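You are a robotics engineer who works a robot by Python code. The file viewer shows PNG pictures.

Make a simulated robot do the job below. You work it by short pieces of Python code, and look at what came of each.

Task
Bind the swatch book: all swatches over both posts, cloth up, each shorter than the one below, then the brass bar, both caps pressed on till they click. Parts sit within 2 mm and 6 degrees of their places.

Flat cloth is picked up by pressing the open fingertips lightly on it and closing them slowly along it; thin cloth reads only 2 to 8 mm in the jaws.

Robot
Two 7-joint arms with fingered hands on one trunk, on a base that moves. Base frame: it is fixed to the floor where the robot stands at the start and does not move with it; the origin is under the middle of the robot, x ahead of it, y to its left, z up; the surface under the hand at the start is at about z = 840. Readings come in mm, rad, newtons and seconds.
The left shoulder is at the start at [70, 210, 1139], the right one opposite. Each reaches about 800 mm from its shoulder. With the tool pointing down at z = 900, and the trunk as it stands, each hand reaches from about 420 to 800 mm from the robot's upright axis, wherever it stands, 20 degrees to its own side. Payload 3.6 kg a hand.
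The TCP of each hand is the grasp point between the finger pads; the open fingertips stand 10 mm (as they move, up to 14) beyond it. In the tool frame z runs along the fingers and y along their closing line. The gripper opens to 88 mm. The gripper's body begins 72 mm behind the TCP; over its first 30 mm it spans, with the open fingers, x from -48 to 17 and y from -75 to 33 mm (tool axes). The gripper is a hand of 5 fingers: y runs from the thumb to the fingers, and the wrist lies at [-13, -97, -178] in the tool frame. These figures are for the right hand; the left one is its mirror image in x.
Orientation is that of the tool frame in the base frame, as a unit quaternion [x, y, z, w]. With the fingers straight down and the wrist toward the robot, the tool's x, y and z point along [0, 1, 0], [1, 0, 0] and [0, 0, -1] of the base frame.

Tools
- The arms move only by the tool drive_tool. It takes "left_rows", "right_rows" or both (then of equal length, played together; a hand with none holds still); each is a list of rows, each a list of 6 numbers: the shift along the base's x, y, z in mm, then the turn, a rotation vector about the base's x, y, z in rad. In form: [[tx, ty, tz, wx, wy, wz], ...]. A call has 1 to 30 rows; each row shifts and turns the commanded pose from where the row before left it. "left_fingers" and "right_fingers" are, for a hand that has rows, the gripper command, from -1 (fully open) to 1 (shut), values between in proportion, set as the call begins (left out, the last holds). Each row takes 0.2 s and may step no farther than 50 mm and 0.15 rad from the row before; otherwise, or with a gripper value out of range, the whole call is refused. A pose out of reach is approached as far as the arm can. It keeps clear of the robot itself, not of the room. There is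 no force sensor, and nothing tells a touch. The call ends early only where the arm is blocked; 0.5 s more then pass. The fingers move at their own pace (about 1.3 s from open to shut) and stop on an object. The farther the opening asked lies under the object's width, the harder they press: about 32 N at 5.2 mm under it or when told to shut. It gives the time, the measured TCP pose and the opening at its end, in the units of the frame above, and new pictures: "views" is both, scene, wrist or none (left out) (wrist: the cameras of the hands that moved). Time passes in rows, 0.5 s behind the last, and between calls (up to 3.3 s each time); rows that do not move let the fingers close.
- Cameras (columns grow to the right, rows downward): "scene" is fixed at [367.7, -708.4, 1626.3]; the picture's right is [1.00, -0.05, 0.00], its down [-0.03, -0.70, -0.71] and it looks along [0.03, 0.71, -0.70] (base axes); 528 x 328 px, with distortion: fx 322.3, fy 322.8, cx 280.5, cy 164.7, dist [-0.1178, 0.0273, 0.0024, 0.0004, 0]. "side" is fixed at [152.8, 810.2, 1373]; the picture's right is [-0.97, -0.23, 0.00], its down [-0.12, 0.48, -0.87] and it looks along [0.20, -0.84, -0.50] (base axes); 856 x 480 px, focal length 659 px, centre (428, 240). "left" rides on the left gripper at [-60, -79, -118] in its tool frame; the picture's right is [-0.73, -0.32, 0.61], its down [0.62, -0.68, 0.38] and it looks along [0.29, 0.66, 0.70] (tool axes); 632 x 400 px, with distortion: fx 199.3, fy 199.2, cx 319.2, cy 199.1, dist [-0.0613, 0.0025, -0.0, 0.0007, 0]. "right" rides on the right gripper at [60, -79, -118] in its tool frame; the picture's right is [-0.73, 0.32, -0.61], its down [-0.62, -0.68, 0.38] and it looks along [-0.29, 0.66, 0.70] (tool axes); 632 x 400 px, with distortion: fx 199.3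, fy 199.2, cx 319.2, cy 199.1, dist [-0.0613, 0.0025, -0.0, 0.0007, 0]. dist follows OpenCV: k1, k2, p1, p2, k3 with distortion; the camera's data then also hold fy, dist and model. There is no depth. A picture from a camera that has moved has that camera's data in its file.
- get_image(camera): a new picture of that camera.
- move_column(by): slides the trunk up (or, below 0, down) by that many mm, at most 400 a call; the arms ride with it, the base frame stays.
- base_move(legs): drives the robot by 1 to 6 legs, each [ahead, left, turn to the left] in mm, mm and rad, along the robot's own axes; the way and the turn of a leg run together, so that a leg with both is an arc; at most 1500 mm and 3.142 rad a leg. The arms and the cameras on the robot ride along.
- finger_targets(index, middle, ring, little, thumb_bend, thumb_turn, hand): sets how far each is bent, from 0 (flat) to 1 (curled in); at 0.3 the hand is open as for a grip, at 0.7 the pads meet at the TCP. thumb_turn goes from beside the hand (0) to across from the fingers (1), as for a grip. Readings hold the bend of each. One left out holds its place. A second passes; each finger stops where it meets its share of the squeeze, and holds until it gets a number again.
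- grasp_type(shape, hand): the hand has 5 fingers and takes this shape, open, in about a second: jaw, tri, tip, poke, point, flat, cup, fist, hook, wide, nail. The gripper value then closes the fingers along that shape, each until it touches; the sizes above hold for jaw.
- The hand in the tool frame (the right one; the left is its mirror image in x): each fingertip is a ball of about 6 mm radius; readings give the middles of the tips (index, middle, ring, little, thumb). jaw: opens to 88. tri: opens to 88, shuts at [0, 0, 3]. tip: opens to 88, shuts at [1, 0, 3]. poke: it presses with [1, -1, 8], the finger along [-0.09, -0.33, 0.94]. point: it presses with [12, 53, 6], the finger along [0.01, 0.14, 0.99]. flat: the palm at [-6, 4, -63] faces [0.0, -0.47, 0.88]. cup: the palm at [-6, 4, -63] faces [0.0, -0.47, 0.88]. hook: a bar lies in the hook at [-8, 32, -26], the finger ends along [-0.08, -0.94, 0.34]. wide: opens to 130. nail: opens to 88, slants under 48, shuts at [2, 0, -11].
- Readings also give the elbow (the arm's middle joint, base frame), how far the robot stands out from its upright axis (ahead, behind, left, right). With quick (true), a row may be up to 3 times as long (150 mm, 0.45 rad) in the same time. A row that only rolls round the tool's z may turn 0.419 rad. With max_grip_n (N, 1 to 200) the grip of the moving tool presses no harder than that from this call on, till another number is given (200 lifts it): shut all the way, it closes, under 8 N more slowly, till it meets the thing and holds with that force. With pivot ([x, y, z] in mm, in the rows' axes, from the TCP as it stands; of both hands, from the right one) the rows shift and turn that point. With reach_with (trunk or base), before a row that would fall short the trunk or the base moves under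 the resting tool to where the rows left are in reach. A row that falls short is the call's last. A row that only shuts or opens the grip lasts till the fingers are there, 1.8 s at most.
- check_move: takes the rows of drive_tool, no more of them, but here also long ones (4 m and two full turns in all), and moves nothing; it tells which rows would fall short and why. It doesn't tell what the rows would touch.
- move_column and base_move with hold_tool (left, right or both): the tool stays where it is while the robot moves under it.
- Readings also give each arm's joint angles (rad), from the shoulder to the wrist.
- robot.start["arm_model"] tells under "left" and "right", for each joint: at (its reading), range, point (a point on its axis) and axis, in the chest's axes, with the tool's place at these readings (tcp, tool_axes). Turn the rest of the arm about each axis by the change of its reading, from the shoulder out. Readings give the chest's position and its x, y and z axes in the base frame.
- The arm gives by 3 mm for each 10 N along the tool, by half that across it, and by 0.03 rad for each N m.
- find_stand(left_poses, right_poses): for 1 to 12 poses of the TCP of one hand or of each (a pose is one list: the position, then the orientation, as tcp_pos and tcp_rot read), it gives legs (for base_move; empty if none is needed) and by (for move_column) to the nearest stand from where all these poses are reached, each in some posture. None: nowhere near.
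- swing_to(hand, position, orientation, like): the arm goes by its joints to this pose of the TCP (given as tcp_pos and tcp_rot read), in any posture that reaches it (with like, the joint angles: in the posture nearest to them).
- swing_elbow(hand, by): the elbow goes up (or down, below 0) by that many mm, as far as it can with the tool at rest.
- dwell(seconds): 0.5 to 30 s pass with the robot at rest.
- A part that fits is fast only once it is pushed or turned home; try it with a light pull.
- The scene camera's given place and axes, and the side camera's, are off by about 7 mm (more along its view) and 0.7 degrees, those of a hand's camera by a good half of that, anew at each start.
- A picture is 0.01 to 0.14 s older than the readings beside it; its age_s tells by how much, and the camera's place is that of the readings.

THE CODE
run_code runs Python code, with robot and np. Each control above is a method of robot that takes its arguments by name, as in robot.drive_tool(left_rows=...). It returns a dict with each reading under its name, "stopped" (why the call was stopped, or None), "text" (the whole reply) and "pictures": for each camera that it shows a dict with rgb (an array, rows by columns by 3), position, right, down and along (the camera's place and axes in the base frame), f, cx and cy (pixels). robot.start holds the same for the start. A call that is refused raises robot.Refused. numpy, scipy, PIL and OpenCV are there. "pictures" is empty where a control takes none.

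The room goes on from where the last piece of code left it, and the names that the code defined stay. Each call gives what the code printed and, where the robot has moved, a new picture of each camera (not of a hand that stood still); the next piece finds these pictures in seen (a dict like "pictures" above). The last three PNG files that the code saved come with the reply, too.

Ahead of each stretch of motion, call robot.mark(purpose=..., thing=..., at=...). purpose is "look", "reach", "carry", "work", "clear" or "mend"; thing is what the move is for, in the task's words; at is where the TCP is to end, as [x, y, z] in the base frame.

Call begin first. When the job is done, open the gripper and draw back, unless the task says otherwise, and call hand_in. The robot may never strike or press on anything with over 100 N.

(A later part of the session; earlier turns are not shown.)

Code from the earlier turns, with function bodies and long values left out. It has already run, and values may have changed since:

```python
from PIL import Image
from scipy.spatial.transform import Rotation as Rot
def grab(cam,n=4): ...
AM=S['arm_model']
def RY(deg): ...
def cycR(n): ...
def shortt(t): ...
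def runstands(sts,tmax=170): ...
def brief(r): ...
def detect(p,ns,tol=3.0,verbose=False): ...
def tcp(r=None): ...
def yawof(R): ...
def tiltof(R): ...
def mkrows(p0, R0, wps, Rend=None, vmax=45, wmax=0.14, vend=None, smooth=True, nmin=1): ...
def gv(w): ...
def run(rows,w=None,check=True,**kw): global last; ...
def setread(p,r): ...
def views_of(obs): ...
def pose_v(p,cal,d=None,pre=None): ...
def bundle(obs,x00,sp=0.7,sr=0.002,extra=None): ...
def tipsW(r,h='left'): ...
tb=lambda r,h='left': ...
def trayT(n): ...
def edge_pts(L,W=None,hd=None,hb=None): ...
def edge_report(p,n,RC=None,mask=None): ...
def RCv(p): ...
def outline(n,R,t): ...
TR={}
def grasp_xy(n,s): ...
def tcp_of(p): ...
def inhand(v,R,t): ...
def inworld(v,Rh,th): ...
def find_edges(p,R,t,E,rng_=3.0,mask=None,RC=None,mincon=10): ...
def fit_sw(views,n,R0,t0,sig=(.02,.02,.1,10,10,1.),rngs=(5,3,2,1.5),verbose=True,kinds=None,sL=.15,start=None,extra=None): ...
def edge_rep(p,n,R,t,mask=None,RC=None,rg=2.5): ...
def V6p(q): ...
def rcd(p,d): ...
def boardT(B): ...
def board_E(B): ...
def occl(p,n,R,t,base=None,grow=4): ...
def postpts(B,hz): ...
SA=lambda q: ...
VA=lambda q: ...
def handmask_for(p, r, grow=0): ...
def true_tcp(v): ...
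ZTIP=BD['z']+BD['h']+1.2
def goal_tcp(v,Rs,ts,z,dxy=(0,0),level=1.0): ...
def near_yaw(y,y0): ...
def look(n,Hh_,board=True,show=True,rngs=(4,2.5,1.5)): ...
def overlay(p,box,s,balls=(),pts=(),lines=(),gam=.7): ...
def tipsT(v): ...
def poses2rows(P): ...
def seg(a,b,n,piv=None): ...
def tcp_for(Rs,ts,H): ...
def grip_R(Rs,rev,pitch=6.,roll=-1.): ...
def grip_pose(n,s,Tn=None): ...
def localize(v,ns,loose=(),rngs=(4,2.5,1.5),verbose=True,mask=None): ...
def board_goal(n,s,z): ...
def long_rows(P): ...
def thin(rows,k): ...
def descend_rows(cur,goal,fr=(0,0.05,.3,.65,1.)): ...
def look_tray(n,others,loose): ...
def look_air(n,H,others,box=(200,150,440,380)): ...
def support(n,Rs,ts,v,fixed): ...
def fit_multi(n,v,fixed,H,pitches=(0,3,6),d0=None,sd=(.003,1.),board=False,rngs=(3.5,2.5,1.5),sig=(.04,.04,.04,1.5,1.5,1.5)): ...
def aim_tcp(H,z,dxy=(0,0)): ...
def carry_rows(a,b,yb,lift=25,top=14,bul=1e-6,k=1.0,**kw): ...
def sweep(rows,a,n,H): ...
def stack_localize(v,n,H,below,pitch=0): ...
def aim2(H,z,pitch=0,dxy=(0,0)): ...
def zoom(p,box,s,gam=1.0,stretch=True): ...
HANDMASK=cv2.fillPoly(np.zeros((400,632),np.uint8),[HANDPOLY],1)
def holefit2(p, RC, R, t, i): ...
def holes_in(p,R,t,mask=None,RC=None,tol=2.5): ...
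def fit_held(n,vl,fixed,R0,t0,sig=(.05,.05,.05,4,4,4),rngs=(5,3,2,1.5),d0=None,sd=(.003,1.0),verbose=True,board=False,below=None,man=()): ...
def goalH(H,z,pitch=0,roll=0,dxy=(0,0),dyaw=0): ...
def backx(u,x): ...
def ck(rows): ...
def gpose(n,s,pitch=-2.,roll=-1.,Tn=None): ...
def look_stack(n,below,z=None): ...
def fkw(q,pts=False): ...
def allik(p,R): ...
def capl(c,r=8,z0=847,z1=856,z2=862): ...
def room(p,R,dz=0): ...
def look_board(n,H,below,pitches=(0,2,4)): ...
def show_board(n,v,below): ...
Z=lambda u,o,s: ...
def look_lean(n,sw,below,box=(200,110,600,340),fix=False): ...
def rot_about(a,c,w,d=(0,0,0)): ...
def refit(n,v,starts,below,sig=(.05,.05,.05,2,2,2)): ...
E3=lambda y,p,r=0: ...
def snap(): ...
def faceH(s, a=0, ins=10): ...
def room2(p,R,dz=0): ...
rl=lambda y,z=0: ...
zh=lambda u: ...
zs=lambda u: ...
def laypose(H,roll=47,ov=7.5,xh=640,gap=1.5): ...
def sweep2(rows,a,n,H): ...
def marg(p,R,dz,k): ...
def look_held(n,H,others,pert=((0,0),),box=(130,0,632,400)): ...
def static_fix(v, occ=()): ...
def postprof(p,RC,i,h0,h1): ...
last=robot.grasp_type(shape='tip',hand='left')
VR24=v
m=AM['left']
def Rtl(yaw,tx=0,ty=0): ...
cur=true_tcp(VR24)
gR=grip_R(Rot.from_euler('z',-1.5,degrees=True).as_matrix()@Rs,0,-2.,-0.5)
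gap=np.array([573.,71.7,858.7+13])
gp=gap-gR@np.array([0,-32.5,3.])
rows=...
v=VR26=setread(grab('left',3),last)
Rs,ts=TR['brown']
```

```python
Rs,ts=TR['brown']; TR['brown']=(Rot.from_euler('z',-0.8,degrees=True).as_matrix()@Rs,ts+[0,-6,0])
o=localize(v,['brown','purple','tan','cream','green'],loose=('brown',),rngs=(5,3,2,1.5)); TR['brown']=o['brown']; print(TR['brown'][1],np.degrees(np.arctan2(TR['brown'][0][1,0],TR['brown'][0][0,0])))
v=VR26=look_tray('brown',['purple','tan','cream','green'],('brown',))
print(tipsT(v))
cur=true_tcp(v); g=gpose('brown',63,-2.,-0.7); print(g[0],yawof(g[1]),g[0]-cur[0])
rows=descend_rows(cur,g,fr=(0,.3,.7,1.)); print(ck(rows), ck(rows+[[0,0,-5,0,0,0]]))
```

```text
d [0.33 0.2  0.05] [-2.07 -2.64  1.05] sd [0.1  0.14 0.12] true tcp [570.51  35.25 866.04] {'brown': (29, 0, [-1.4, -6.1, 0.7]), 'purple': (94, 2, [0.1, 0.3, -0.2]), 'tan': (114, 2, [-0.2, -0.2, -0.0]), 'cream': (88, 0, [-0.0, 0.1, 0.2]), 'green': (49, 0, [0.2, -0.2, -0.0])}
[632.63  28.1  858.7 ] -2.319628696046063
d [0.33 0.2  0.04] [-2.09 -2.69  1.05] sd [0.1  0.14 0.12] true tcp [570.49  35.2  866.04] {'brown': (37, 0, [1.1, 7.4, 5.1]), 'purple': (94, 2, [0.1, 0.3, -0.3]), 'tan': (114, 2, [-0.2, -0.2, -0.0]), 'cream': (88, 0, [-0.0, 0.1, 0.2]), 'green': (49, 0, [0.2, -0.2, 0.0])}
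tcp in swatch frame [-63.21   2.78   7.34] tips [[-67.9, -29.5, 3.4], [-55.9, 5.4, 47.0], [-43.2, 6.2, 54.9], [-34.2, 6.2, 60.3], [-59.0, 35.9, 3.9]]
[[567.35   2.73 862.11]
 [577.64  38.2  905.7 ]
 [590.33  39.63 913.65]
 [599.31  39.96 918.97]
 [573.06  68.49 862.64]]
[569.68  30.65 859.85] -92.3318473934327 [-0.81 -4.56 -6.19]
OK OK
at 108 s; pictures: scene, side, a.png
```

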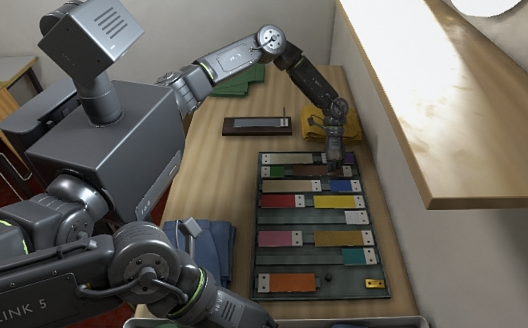

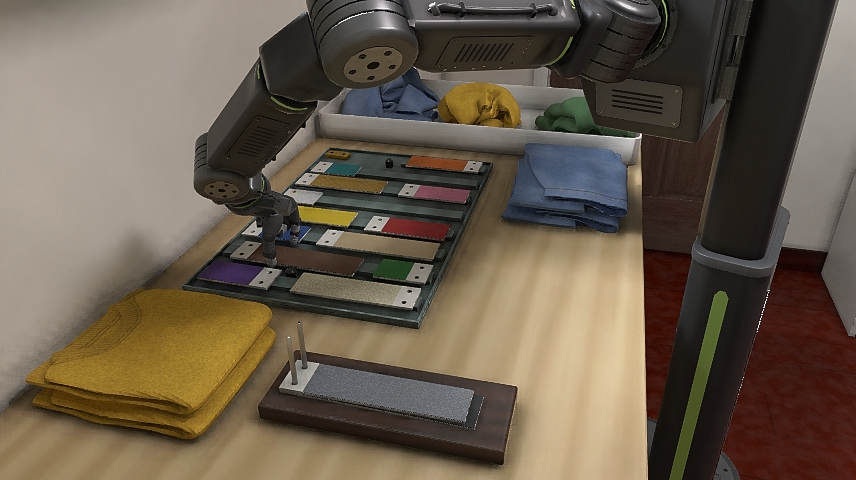

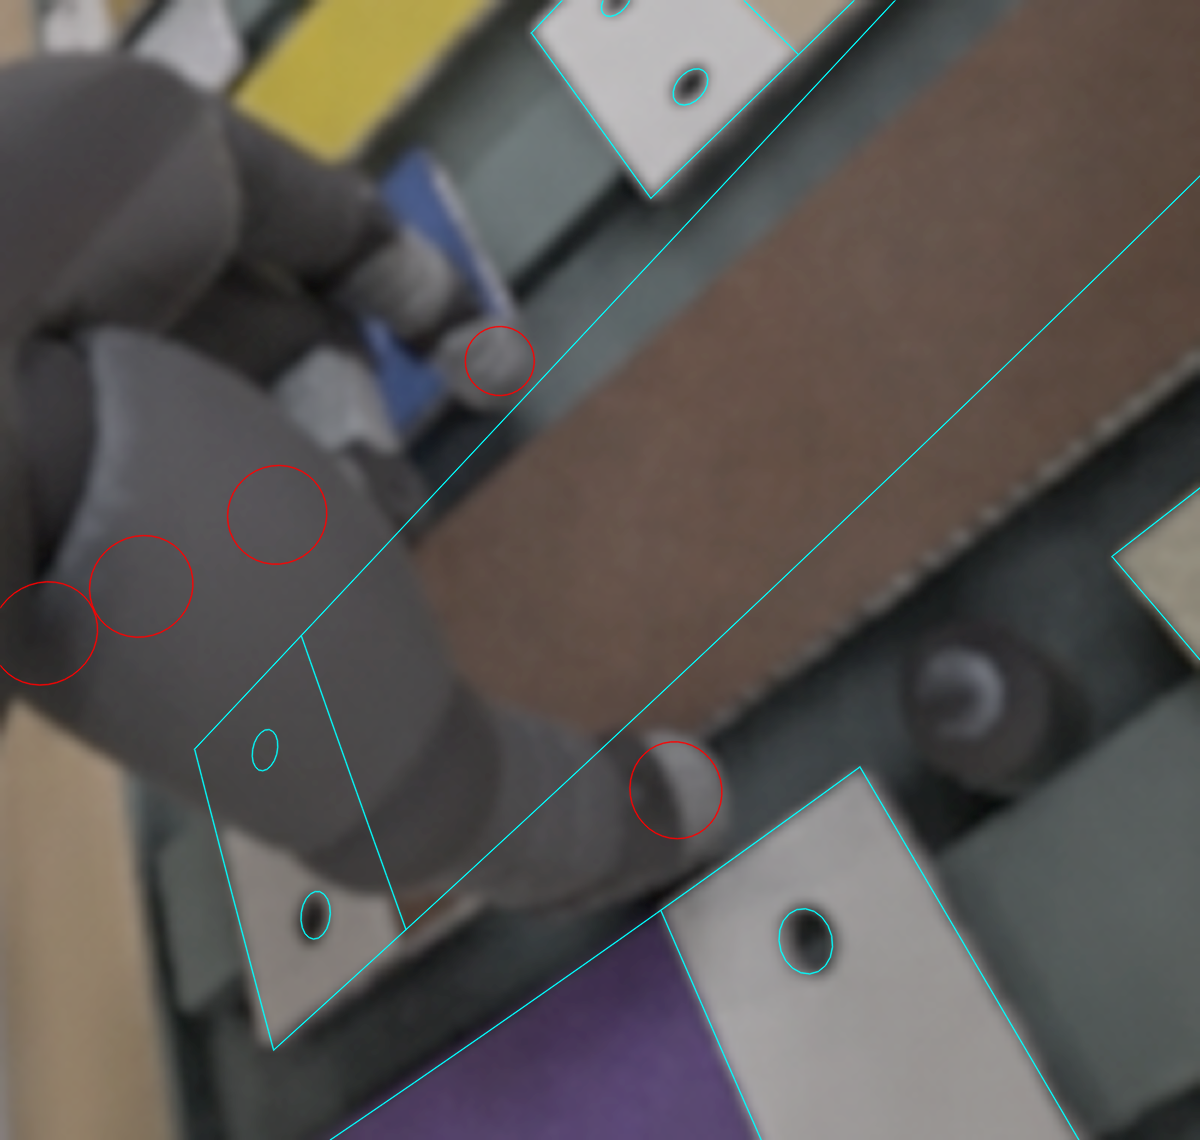

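```python
v['vs']=grab('side',4); v['vc']=grab('scene',4)
for y0,yw in [(35.3,-3.0),(35,-3.5),(36,-2.6)]:
    Rs,ts=fit_sw([(v,HANDMASK,rcd(v,v['d']))],'brown',E3(yw,0,0),np.array([633.8,y0,858.7]),sig=(.05,.003,.03,3,3,.7),rngs=(4,2.5,1.5))
TR['brown']=(E3(np.degrees(np.arctan2(Rs[1,0],Rs[0,0])),0,0),np.r_[ts[:2],858.7])
Image.fromarray(overlay(v,(230,100,530,340),5,[(X,6) for X in tipsT(v)],lines=outline('brown',Rs,ts))).save('a.png')
Image.fromarray(overlay(v['vs'],(190,220,440,320),6,[(X,6) for X in tipsT(v)],lines=outline('brown',Rs,ts))).save('b.png')
print(((tipsT(v)-ts)@Rs).round(1))
```

```text
brown t [633.56  35.47 858.06] yaw -2.80 head up 0.07 roll 0.87 sd [0.35 0.16 0.14 0.22 0.26 0.2 ] n [(122, 0)] med 0.25
brown t [633.57  35.47 858.06] yaw -2.80 head up 0.06 roll 0.85 sd [0.35 0.16 0.14 0.22 0.26 0.2 ] n [(122, 0)] med 0.25
brown t [633.56  35.48 858.07] yaw -2.79 head up 0.07 roll 0.87 sd [0.35 0.16 0.14 0.22 0.26 0.2 ] n [(122, 0)] med 0.25
[[-64.5 -35.9   4.7]
 [-55.9   0.7  47.7]
 [-43.3   2.9  55.6]
 [-34.3   3.7  60.9]
 [-62.   30.1   4.2]]
at 108 s; pictures: a.png, b.png
```

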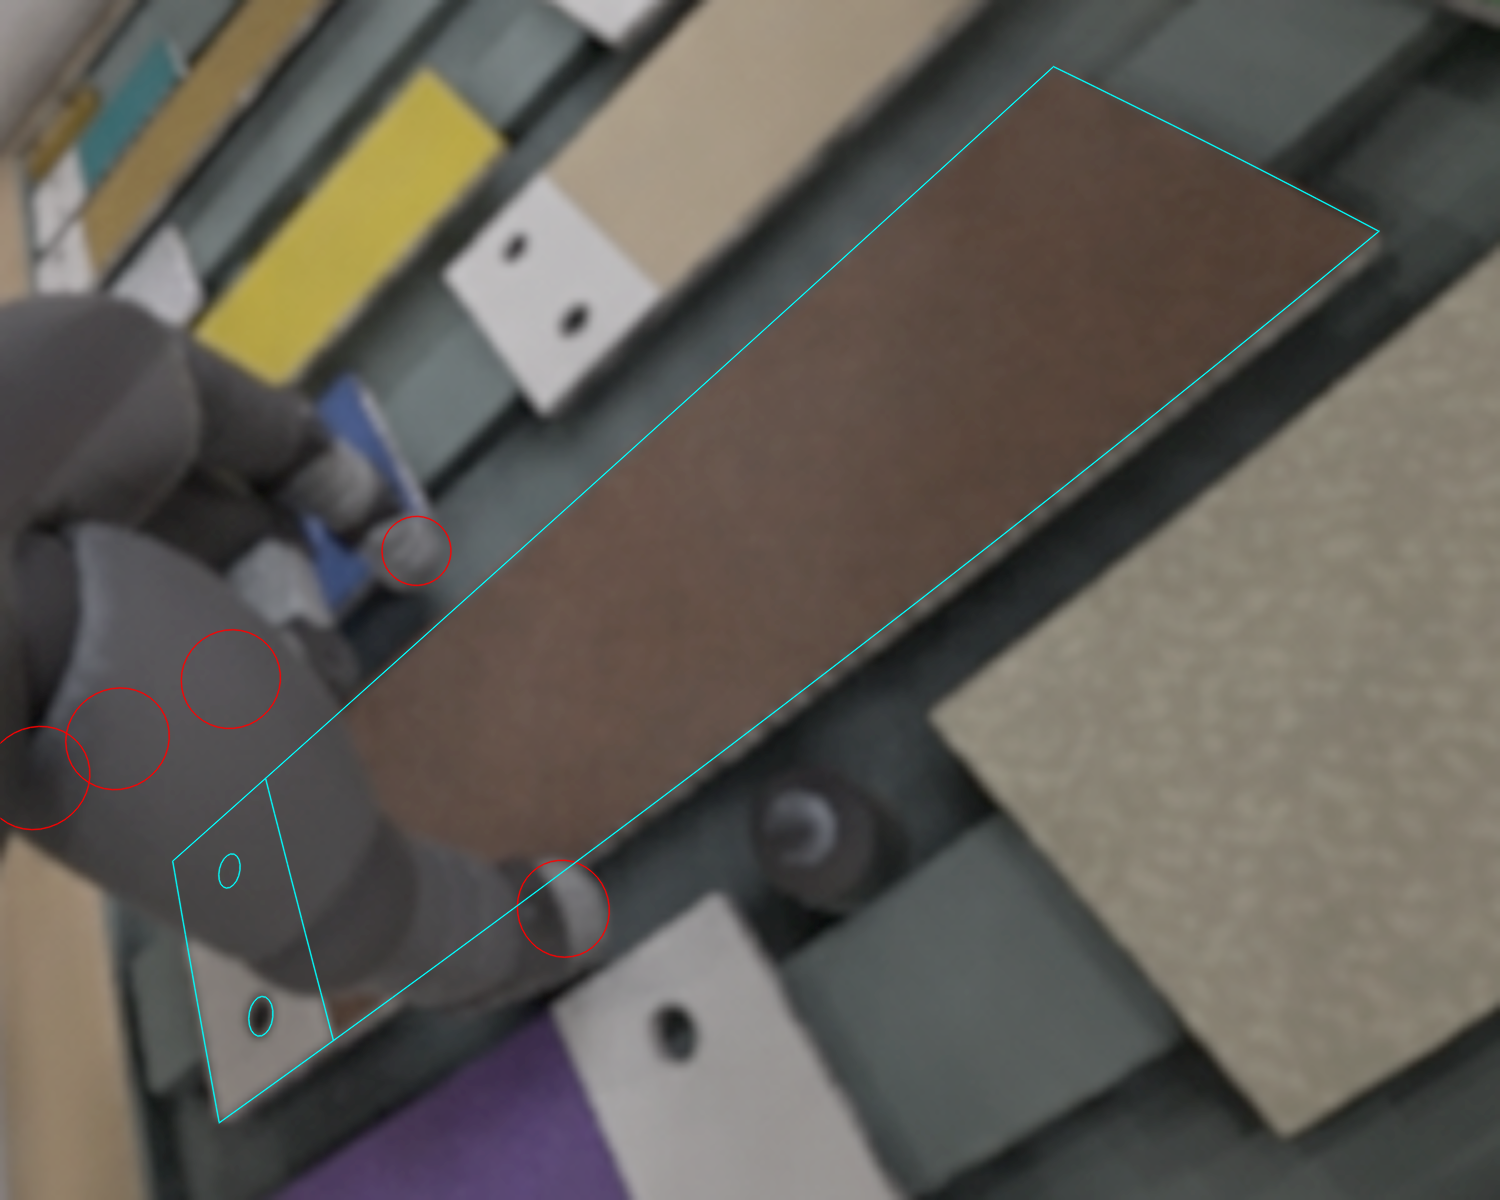

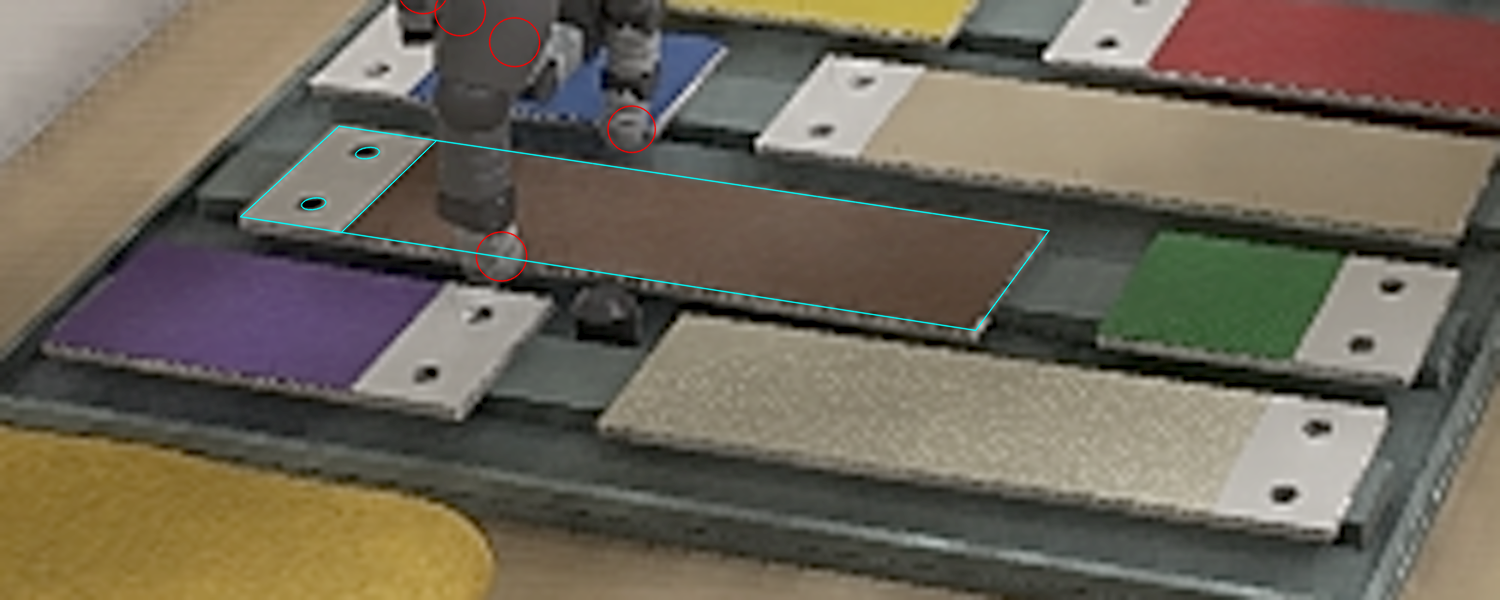

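```python
rows=[[0,1.2,-0.5,0,0,0.018],[0,0,-2.7,0,0,0.018],[0,0,-2.7,0,0,0]]
run(rows)
v=VR27=look_tray('brown',['purple','tan','cream','green'],('brown',))
Rs,ts=fit_sw([(v,HANDMASK,rcd(v,v['d']))],'brown',*TR['brown'],sig=(.05,.003,.03,3,3,.7),rngs=(3,2,1.5)); print(((tipsT(v)-ts)@Rs).round(1)[[0,4]])
```

```text
t 109.3 None [572.9  38.4 860.7] yaw -93.10 tilt [-0.87 -2.5 ] w 55.3 q [-1.15  2.11  0.33  1.42 -0.13  0.77  1.15] el [ 370.  188. 1236.] chest 1193.2
d [ 0.39  0.09 -0.01] [-0.41 -1.06  1.95] sd [0.1  0.14 0.1 ] true tcp [571.07  36.15 861.31] {'brown': (37, 0, [0.0, 0.1, -0.5]), 'purple': (81, 2, [0.2, 0.3, -0.2]), 'tan': (110, 2, [-0.3, -0.3, -0.0]), 'cream': (83, 0, [-0.1, 0.1, 0.2]), 'green': (40, 0, [0.2, -0.1, -0.0])}
tcp in swatch frame [-62.42  -3.03   2.61] tips [[-62.6, -35.7, -1.3], [-55.9, 0.6, 42.3], [-43.4, 3.2, 50.4], [-34.5, 4.3, 55.7], [-62.8, 30.3, -0.8]]
brown t [633.68  35.38 858.19] yaw -2.83 head up 0.02 roll 1.21 sd [0.36 0.16 0.14 0.23 0.28 0.2 ] n [(106, 0)] med 0.15
[[-63.  -35.   -0.1]
 [-62.7  31.   -0.9]]
at 109 s; pictures: scene, left, side, a.png
```

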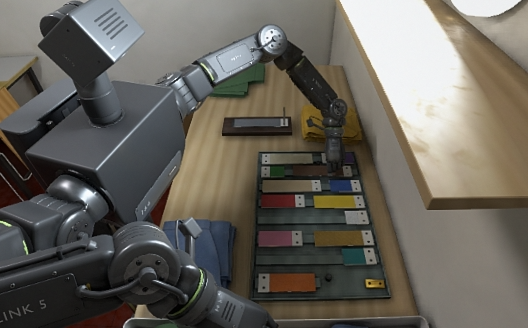

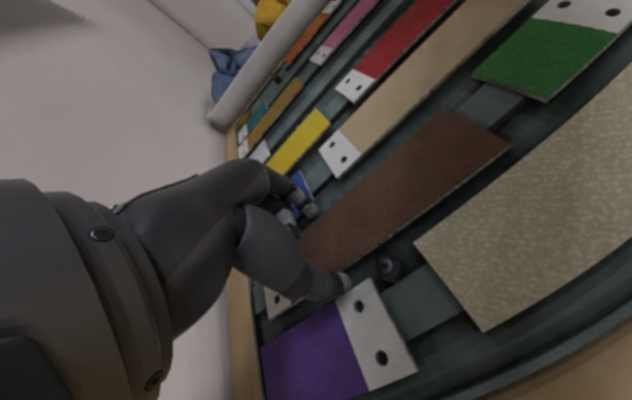

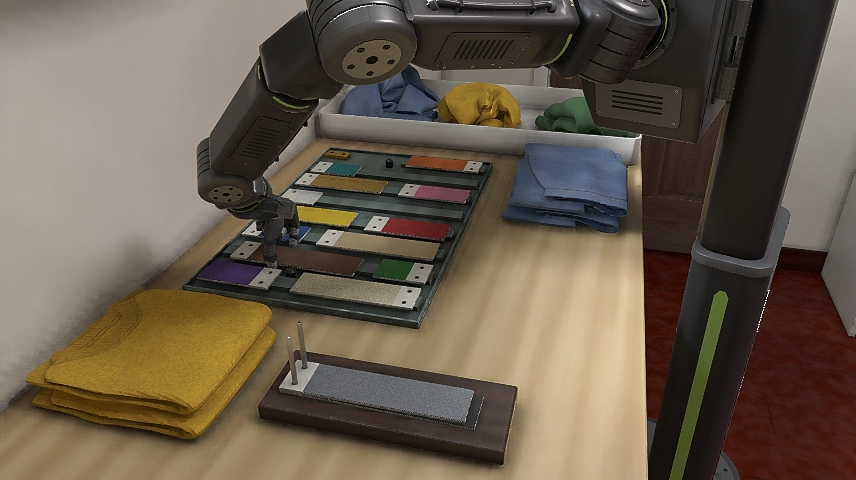

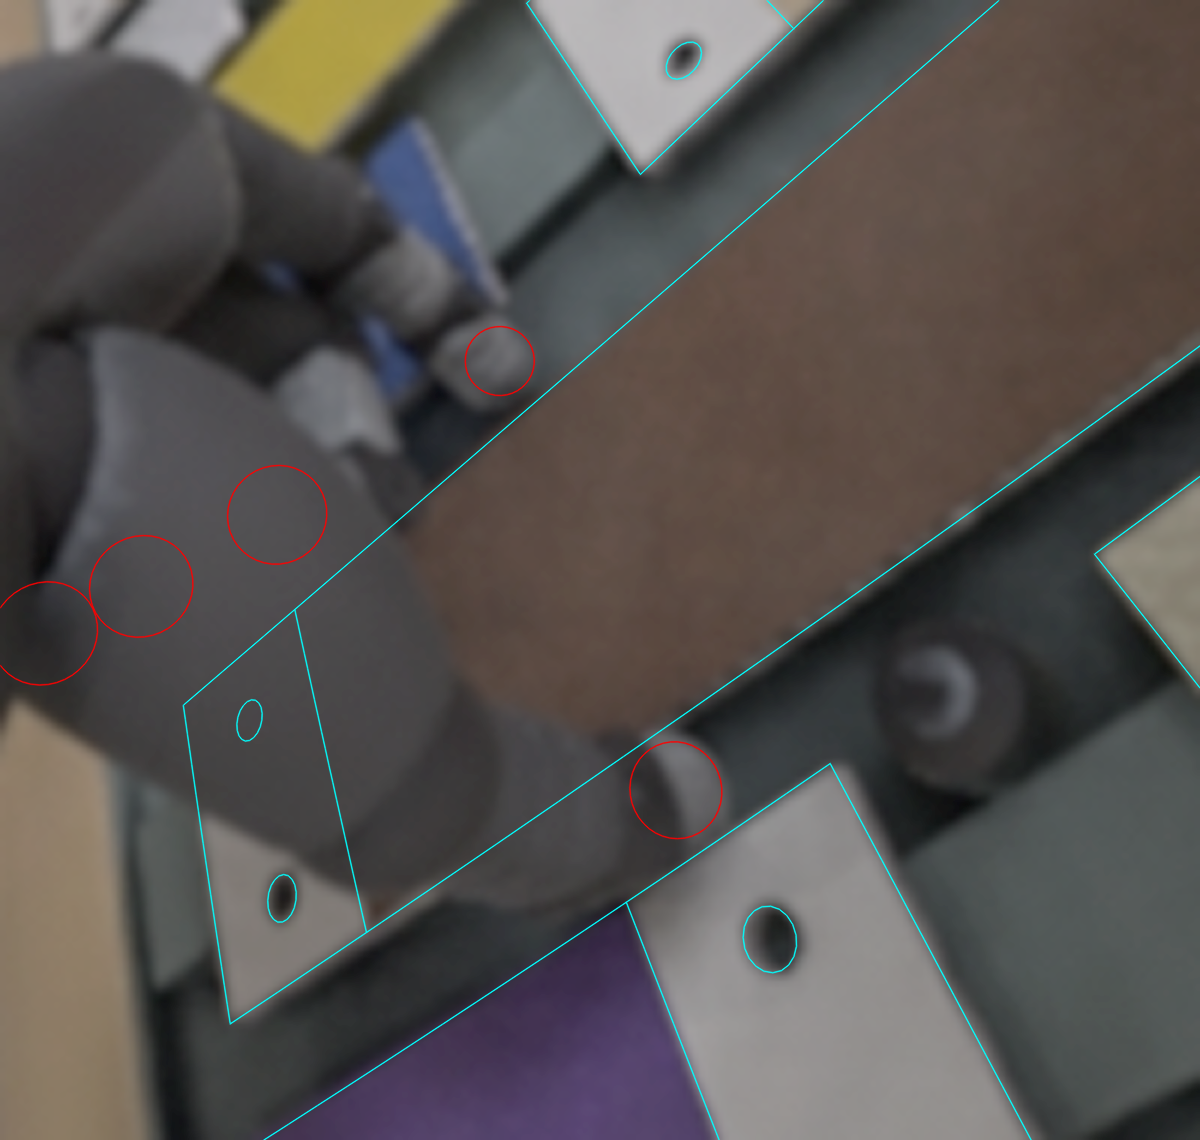

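```python
run([[0,0.3,-1.3,0,0,0]])
run([[0,0,0,0,0,0]],w=39,max_grip_n=16); print(last['left_fingertips'])
v=VR28=look_tray('brown',['purple','tan','cream','green'],('brown',))
Rs,ts=fit_sw([(v,HANDMASK,rcd(v,v['d']))],'brown',*v['sw'],sig=(.05,.003,.03,3,3,.7),rngs=(4,3,2,1.5)); print(((tipsT(v)-ts)@Rs).round(1)[[0,4]])
Image.fromarray(overlay(v,(230,100,530,340),5,[(X,6) for X in tipsT(v)],lines=outline('brown',Rs,ts))).save('a.png')
```

```text
t 110.0 None [572.2  37.9 857.5] yaw -93.10 tilt [-0.87 -2.5 ] w 55.3 q [-1.14  2.13  0.3   1.42 -0.09  0.77  1.12] el [ 376.  186. 1235.] chest 1190.9
t 111.4 None [572.3  37.8 857.6] yaw -93.10 tilt [-0.87 -2.5 ] w 40.2 q [-1.14  2.13  0.3   1.42 -0.09  0.77  1.12] el [ 376.  186. 1235.] chest 1190.9
[[-1.3, 26.8, 3.5], [7.4, -3.1, -45.5], [20.2, -5.6, -50.2], [30.2, -7.1, -55.6], [0.2, -27.6, 2.2]]
d [ 0.31  0.07 -0.01] [-0.52 -1.56  2.06] sd [0.1  0.18 0.11] true tcp [571.19  36.79 859.06] {'brown': (32, 0, [-0.5, -1.8, -1.2]), 'purple': (67, 1, [0.2, 0.1, -0.0]), 'tan': (109, 2, [-0.2, -0.2, -0.0]), 'cream': (83, 0, [-0.1, 0.2, 0.3]), 'green': (38, 0, [0.1, -0.1, 0.0])}
tcp in swatch frame [-61.95  -1.16   0.36] tips [[-62.7, -28.0, -3.0], [-56.6, 2.3, 46.1], [-44.1, 5.0, 51.4], [-34.3, 6.6, 57.2], [-62.0, 26.4, -2.0]]
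brown t [633.19  33.62 858.57] yaw -3.66 head up -0.03 roll 1.36 sd [0.38 0.16 0.15 0.24 0.3  0.21] n [(98, 0)] med 0.21
[[-63.  -27.7  -2.3]
 [-62.   26.7  -2.5]]
at 111 s; pictures: scene, left, side, a.png
```

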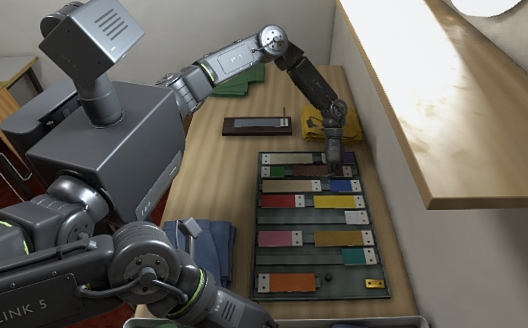

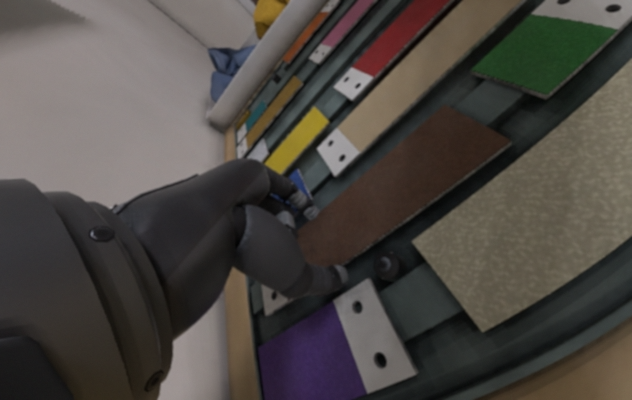

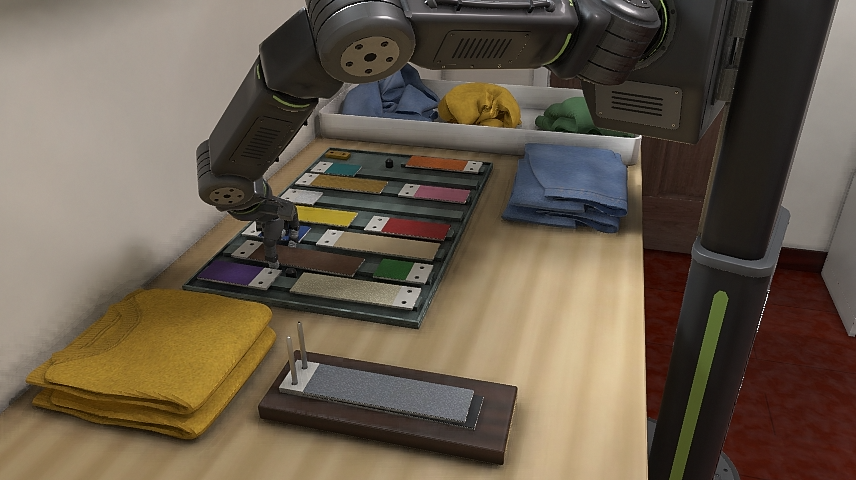

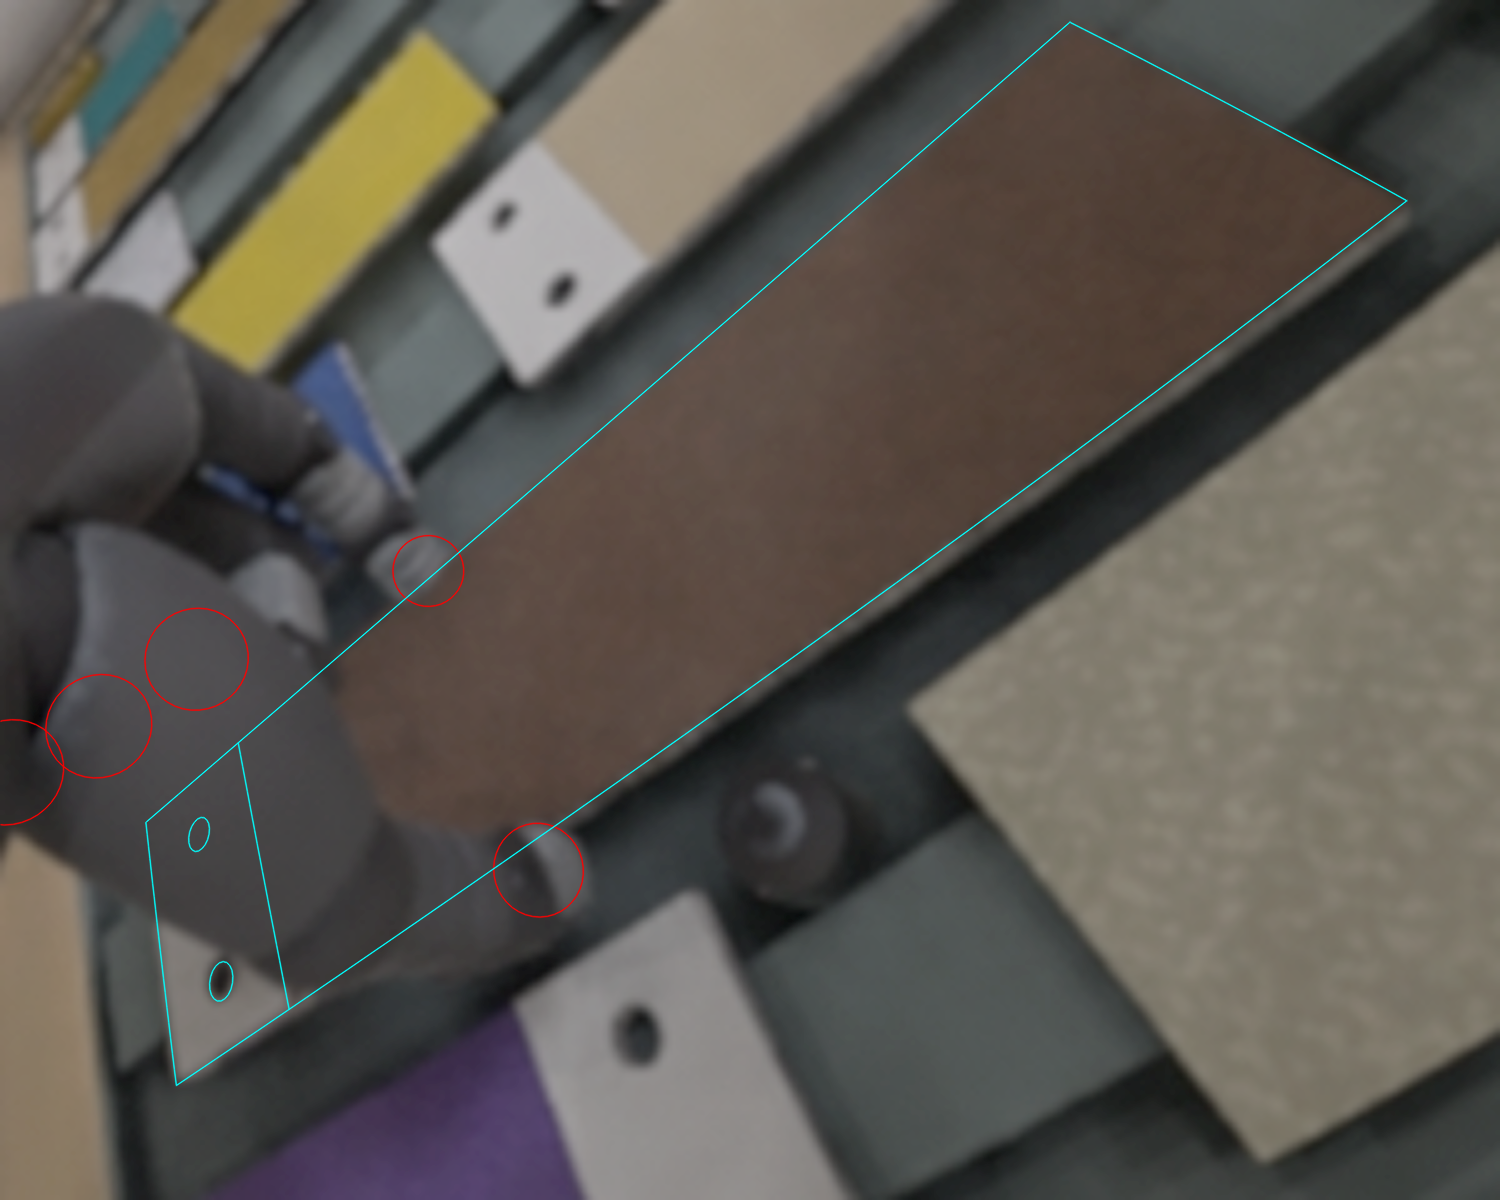

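```python
p,R=true_tcp(v); v['sw']=(Rs,ts); v['H']=(R.T@Rs,R.T@(ts-p)); H=v['H']
g=goalH(H,ZTIP+3+12); print(g[0],yawof(g[1]),np.degrees(tiltof(g[1])))
robot.mark(purpose='carry',thing='brown swatch',at=[float(x) for x in g[0]])
run([[0,0,5,0,0,0],[0,0,12,0,0,0],[-2,2,16,0,0,0],[-2,2,8,0,0,0]]); print(last['left_fingertips'])
v=VR29=look_held('brown',H,['purple','tan','cream','green'])
Rs,ts=v['sw']; print(((tipsT(v)-ts)@Rs).round(1)[[0,4]])
Image.fromarray(overlay(v,(230,70,560,340),4,[(X,6) for X in tipsT(v)],lines=outline('brown',Rs,ts))).save('a.png')
```

```text
[371.07 295.65 950.41] -90.73937981237081 [-1.71 -2.51  0.  ]
t 112.8 None [568.4  41.8 901.1] yaw -93.10 tilt [-0.86 -2.16] w 40.6 q [-0.94  2.11  0.18  1.49 -0.14  0.81  1.2 ] el [ 357.  196. 1268.] chest 1190.9
[[0.0, 27.0, 3.4], [8.6, -1.9, -49.6], [21.9, -3.5, -54.7], [31.0, -4.9, -58.6], [0.2, -27.6, 2.2]]
d [ 0.36  0.26 -0.25] [-0.97 -1.29  1.1 ] sd [0.14 0.18 0.14] true tcp [567.09  40.2  900.71] {'purple': (103, 2, [0.0, 0.2, -0.2]), 'tan': (88, 0, [0.0, -0.2, -0.0]), 'cream': (105, 0, [-0.1, 0.1, 0.2]), 'green': (75, 2, [0.0, -0.1, 0.0])}
[-7.09  4.11  1.23] [631.42  33.25 894.26] support 82
[[-62.9 -28.2  -0.2]
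 [-66.5  26.3  -0.8]]
at 113 s; pictures: scene, left, side, a.png
```

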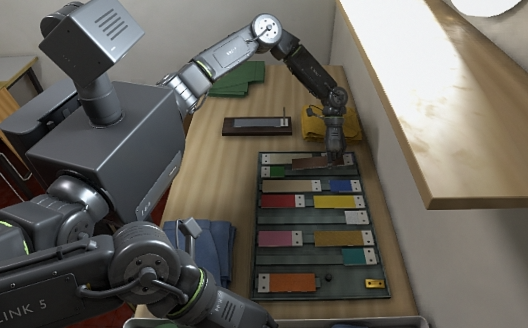

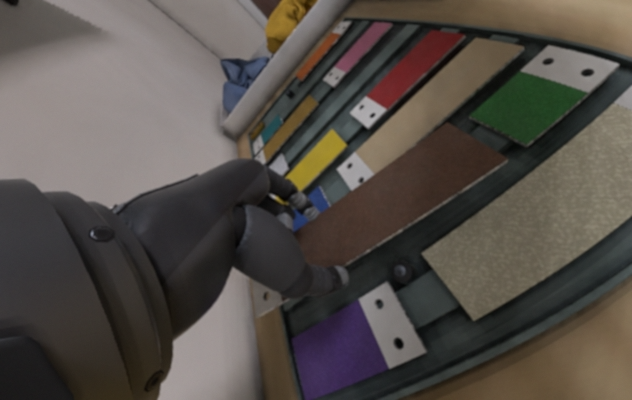

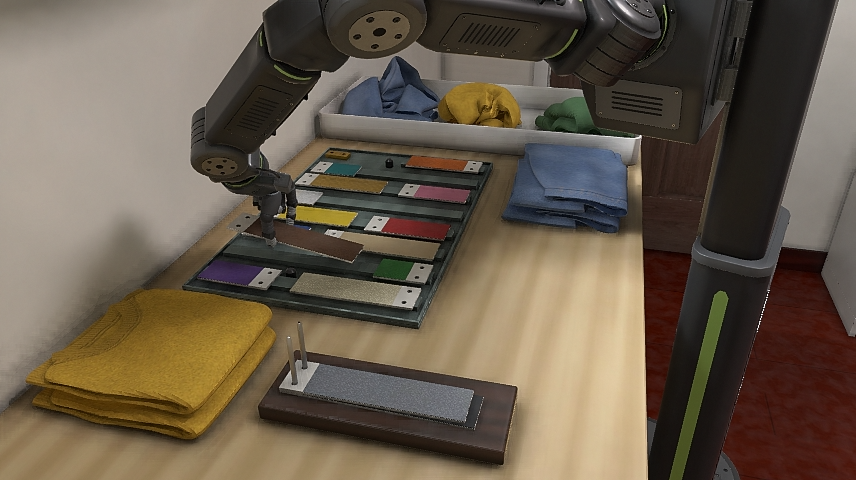

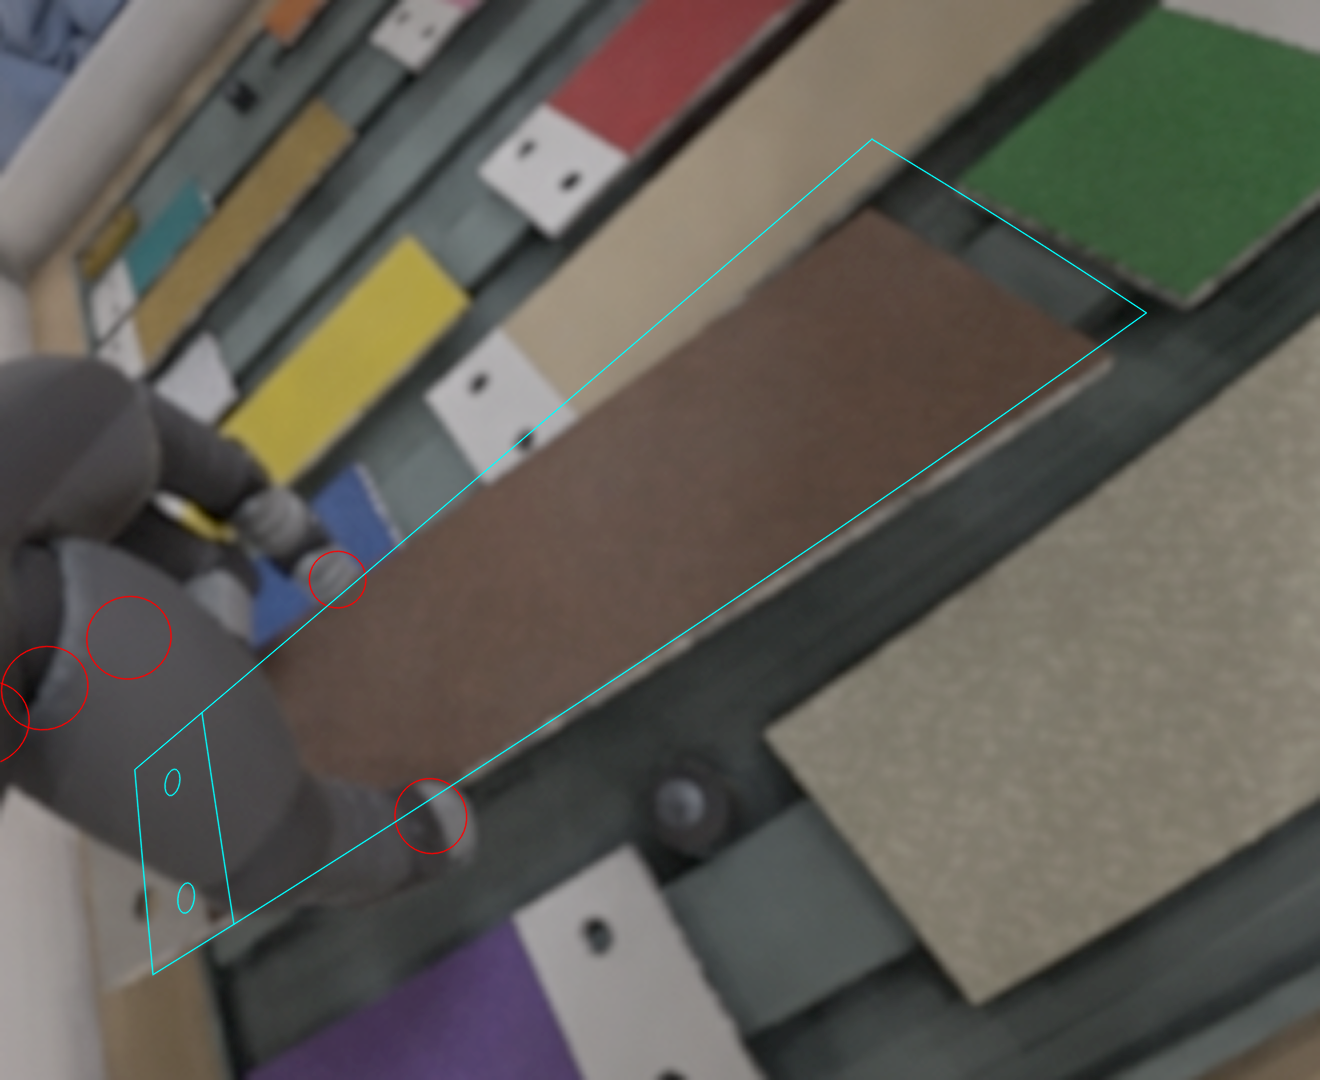

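```python
def fit_pitches(n,v,H,pitches,axis_pt=None,fixed=('vs','vc'),yaws=(0,),**kw):
    p,R=true_tcp(v); R0_=R@H[0]; t0_=R@H[1]+p; c=tipsT(v)[[0,4]].mean(0); best=None; d0=v['d'].copy()
    for pt in pitches:
      for yw in yaws:
        dR=Rot.from_rotvec([0,0,np.radians(yw)]).as_matrix()@Rot.from_rotvec(-R0_[:,1]*np.radians(pt)).as_matrix()
        a_=fit_held(n,v,[v[k] for k in fixed],dR@R0_,c+dR@(t0_-c),sig=(.04,.04,.04,2,2,2),rngs=(5,3,2,1.5),d0=d0.copy(),verbose=False,**{'sd':(.001,.3),**kw}); s_=support(n,*a_,v,[v['vs']])
        if best is None or s_>best[0]: best=(s_,a_,v['d'].copy())
    Rs,ts=best[1]; v['d']=best[2]; v['sw']=(Rs,ts); p,R=true_tcp(v); v['H']=(R.T@Rs,R.T@(ts-p))
    print('score',round(best[0]),'t',ts,'yaw %.2f head up %.2f roll %.2f'%(np.degrees(np.arctan2(Rs[1,0],Rs[0,0])),np.degrees(np.arcsin(Rs[2,0])),np.degrees(np.arcsin(Rs[2,1]))),'tips',((tipsT(v)-ts)@Rs).round(1)[[0,4]].tolist())
    return Rs,ts
Rs,ts=fit_pitches('brown',v,H,(6,9,12,15))
Image.fromarray(overlay(v,(230,70,560,340),4,[(X,6) for X in tipsT(v)],lines=outline('brown',Rs,ts))).save('a.png')
Image.fromarray(overlay(v['vs'],(190,180,440,300),6,[(X,6) for X in tipsT(v)],lines=outline('brown',Rs,ts))).save('b.png')
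```

```text
score 219 t [628.85  38.65 909.23] yaw -3.13 head up 7.85 roll 1.61 tips [[-62.1, -28.4, -1.9], [-61.8, 26.3, -2.7]]
at 113 s; pictures: a.png, b.png
```

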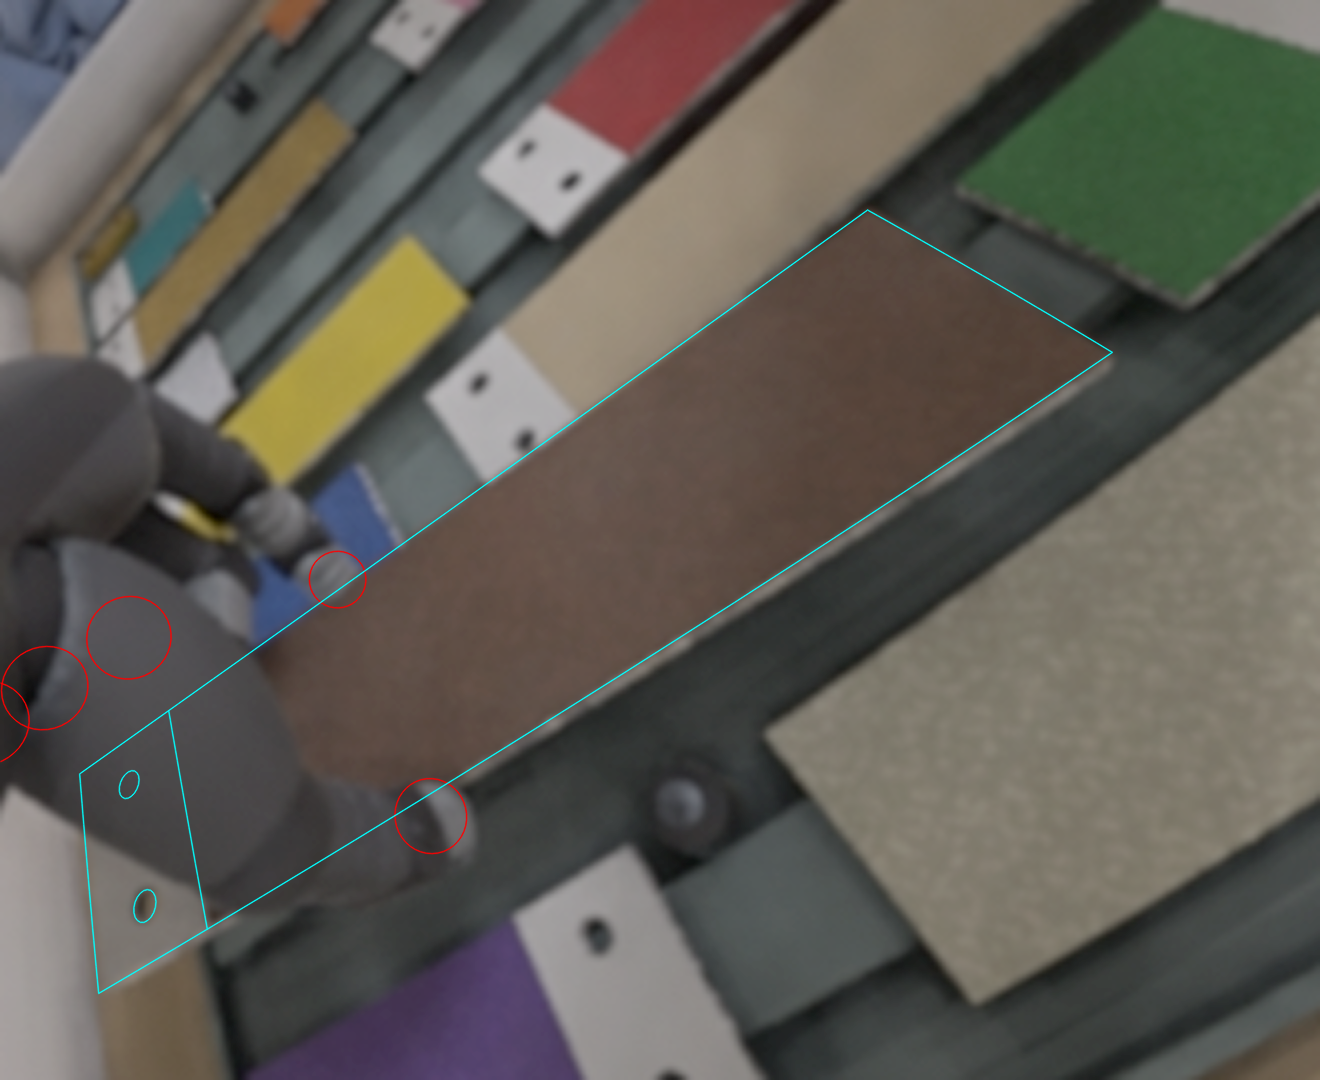

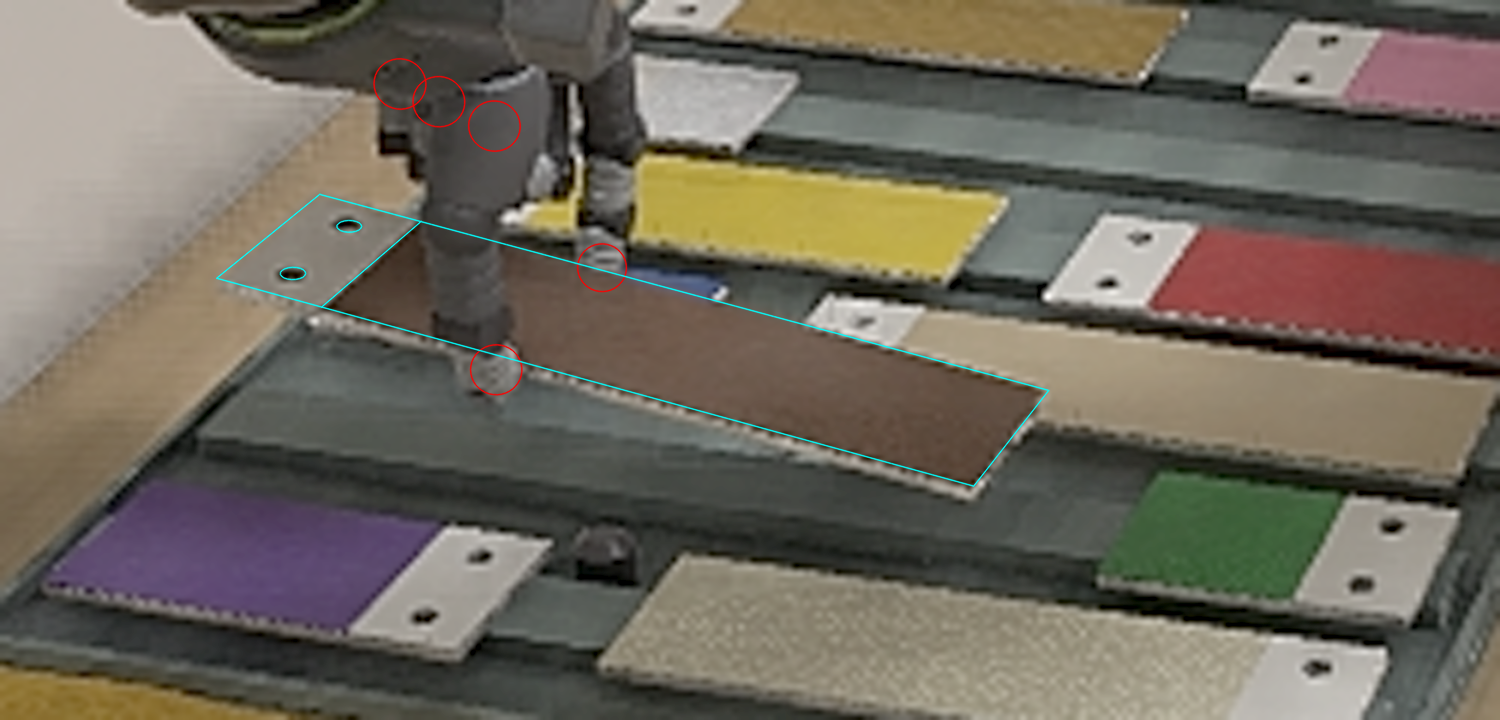

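```python
v2=snap(); v2['d']=v['d'].copy(); print(v['read']['t'] if 't' in v['read'] else None, v2['read'].get('t'), v2['read'].get('left_fingertips'),v2['read'].get('left_gripper_width'))
fit_pitches('brown',v2,v['H'],(0,3))
print(np.abs(v2['avg']-v['avg']).mean())
vv=dict(seen['left']) if 'left' in seen else None
print(list(seen.keys()))
```

```text
None None None None
score 230 t [628.86  39.06 909.39] yaw -3.05 head up 7.92 roll 1.49 tips [[-62.0, -28.3, -2.0], [-61.6, 26.3, -2.7]]
7.2652736
['scene', 'right', 'left', 'side']
at 113 s; pictures: none, as the robot has not moved
```

```python
H=v2['H']; cur=true_tcp(v2)
g=goalH(H,ZTIP+3+9,pitch=-1); print(g[0],yawof(g[1]),np.degrees(tiltof(g[1])))
rows=mkrows(cur[0],cur[1],[(520,110,940,-93),(420,220,958,-92),(378,282,955,-91.5),(*g[0],near_yaw(yawof(g[1]),-90))],Rend=g[1],vmax=32)
print(len(rows)); print(sweep(rows,cur,'brown',H).round())
print(ck(rows),ck(rows+[[0,0,-70,0,0,0]]))
Cp=np.array(last['chest position'])
for z in (0,-70):
    for s_ in room2(g[0]+[0,0,z],g[1]): print(z,s_)
```

```text
[371.59 295.21 948.5 ] -91.42334048549284 [-1.81  6.9  -0.  ]
13
[[562.  50. 908. -93. 639. 887. 442.  57.]
 [551.  67. 919. -93. 628. 900. 430.  75.]
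 [536.  89. 932. -93. 613. 915. 414.  97.]
 [518. 112. 941. -93. 596. 925. 397. 119.]
 [499. 134. 946. -93. 576. 933. 378. 141.]
 [479. 156. 951. -93. 556. 939. 357. 162.]
 [458. 177. 955. -92. 535. 945. 336. 183.]
 [438. 198. 957. -92. 515. 949. 316. 204.]
 [419. 221. 958. -92. 496. 951. 297. 226.]
 [401. 245. 958. -92. 478. 953. 279. 250.]
 [385. 270. 956. -92. 461. 952. 262. 274.]
 [375. 287. 953. -91. 452. 949. 253. 291.]
 [372. 295. 949. -91. 448. 944. 249. 299.]]
OK OK
0 k0 psi -0.79..0.26 best 0.09 q [-0.2  2.1 -1.1  1.4  0.   1.3  0.6] el [ 254.  248. 1319.]
0 k1 psi -0.79..0.26 best 0.05 q [-0.5  2.2 -1.1  1.4 -2.8 -1.4 -2.7] el [ 304.  216. 1325.]
0 k2 psi -0.17..0.26 best 0.08 q [2.8 1.  2.1 1.4 0.2 1.3 0.5] el [ 279.  232. 1325.]
0 k3 psi 0.09..0.26 best 0.05 q [ 2.6  0.9  2.1  1.4 -2.8 -1.4 -2.7] el [ 304.  216. 1325.]
-70 k0 psi -1.05..0.44 best 0.18 q [-0.3  1.9 -1.   1.3  0.   1.2  0.6] el [ 267.  262. 1268.]
-70 k1 psi -1.05..0.44 best 0.12 q [ 0.5  1.8 -1.4  1.3  2.7 -1.3 -2.3] el [ 210.  290. 1237.]
-70 k2 psi -0.26..0.44 best 0.17 q [2.7 1.2 2.2 1.3 0.1 1.2 0.5] el [ 278.  255. 1271.]
-70 k3 psi 0.09..0.44 best 0.11 q [ 2.3  1.   2.3  1.3 -2.7 -1.3 -2.8] el [ 325.  224. 1271.]
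at 113 s; pictures: scene, side
```

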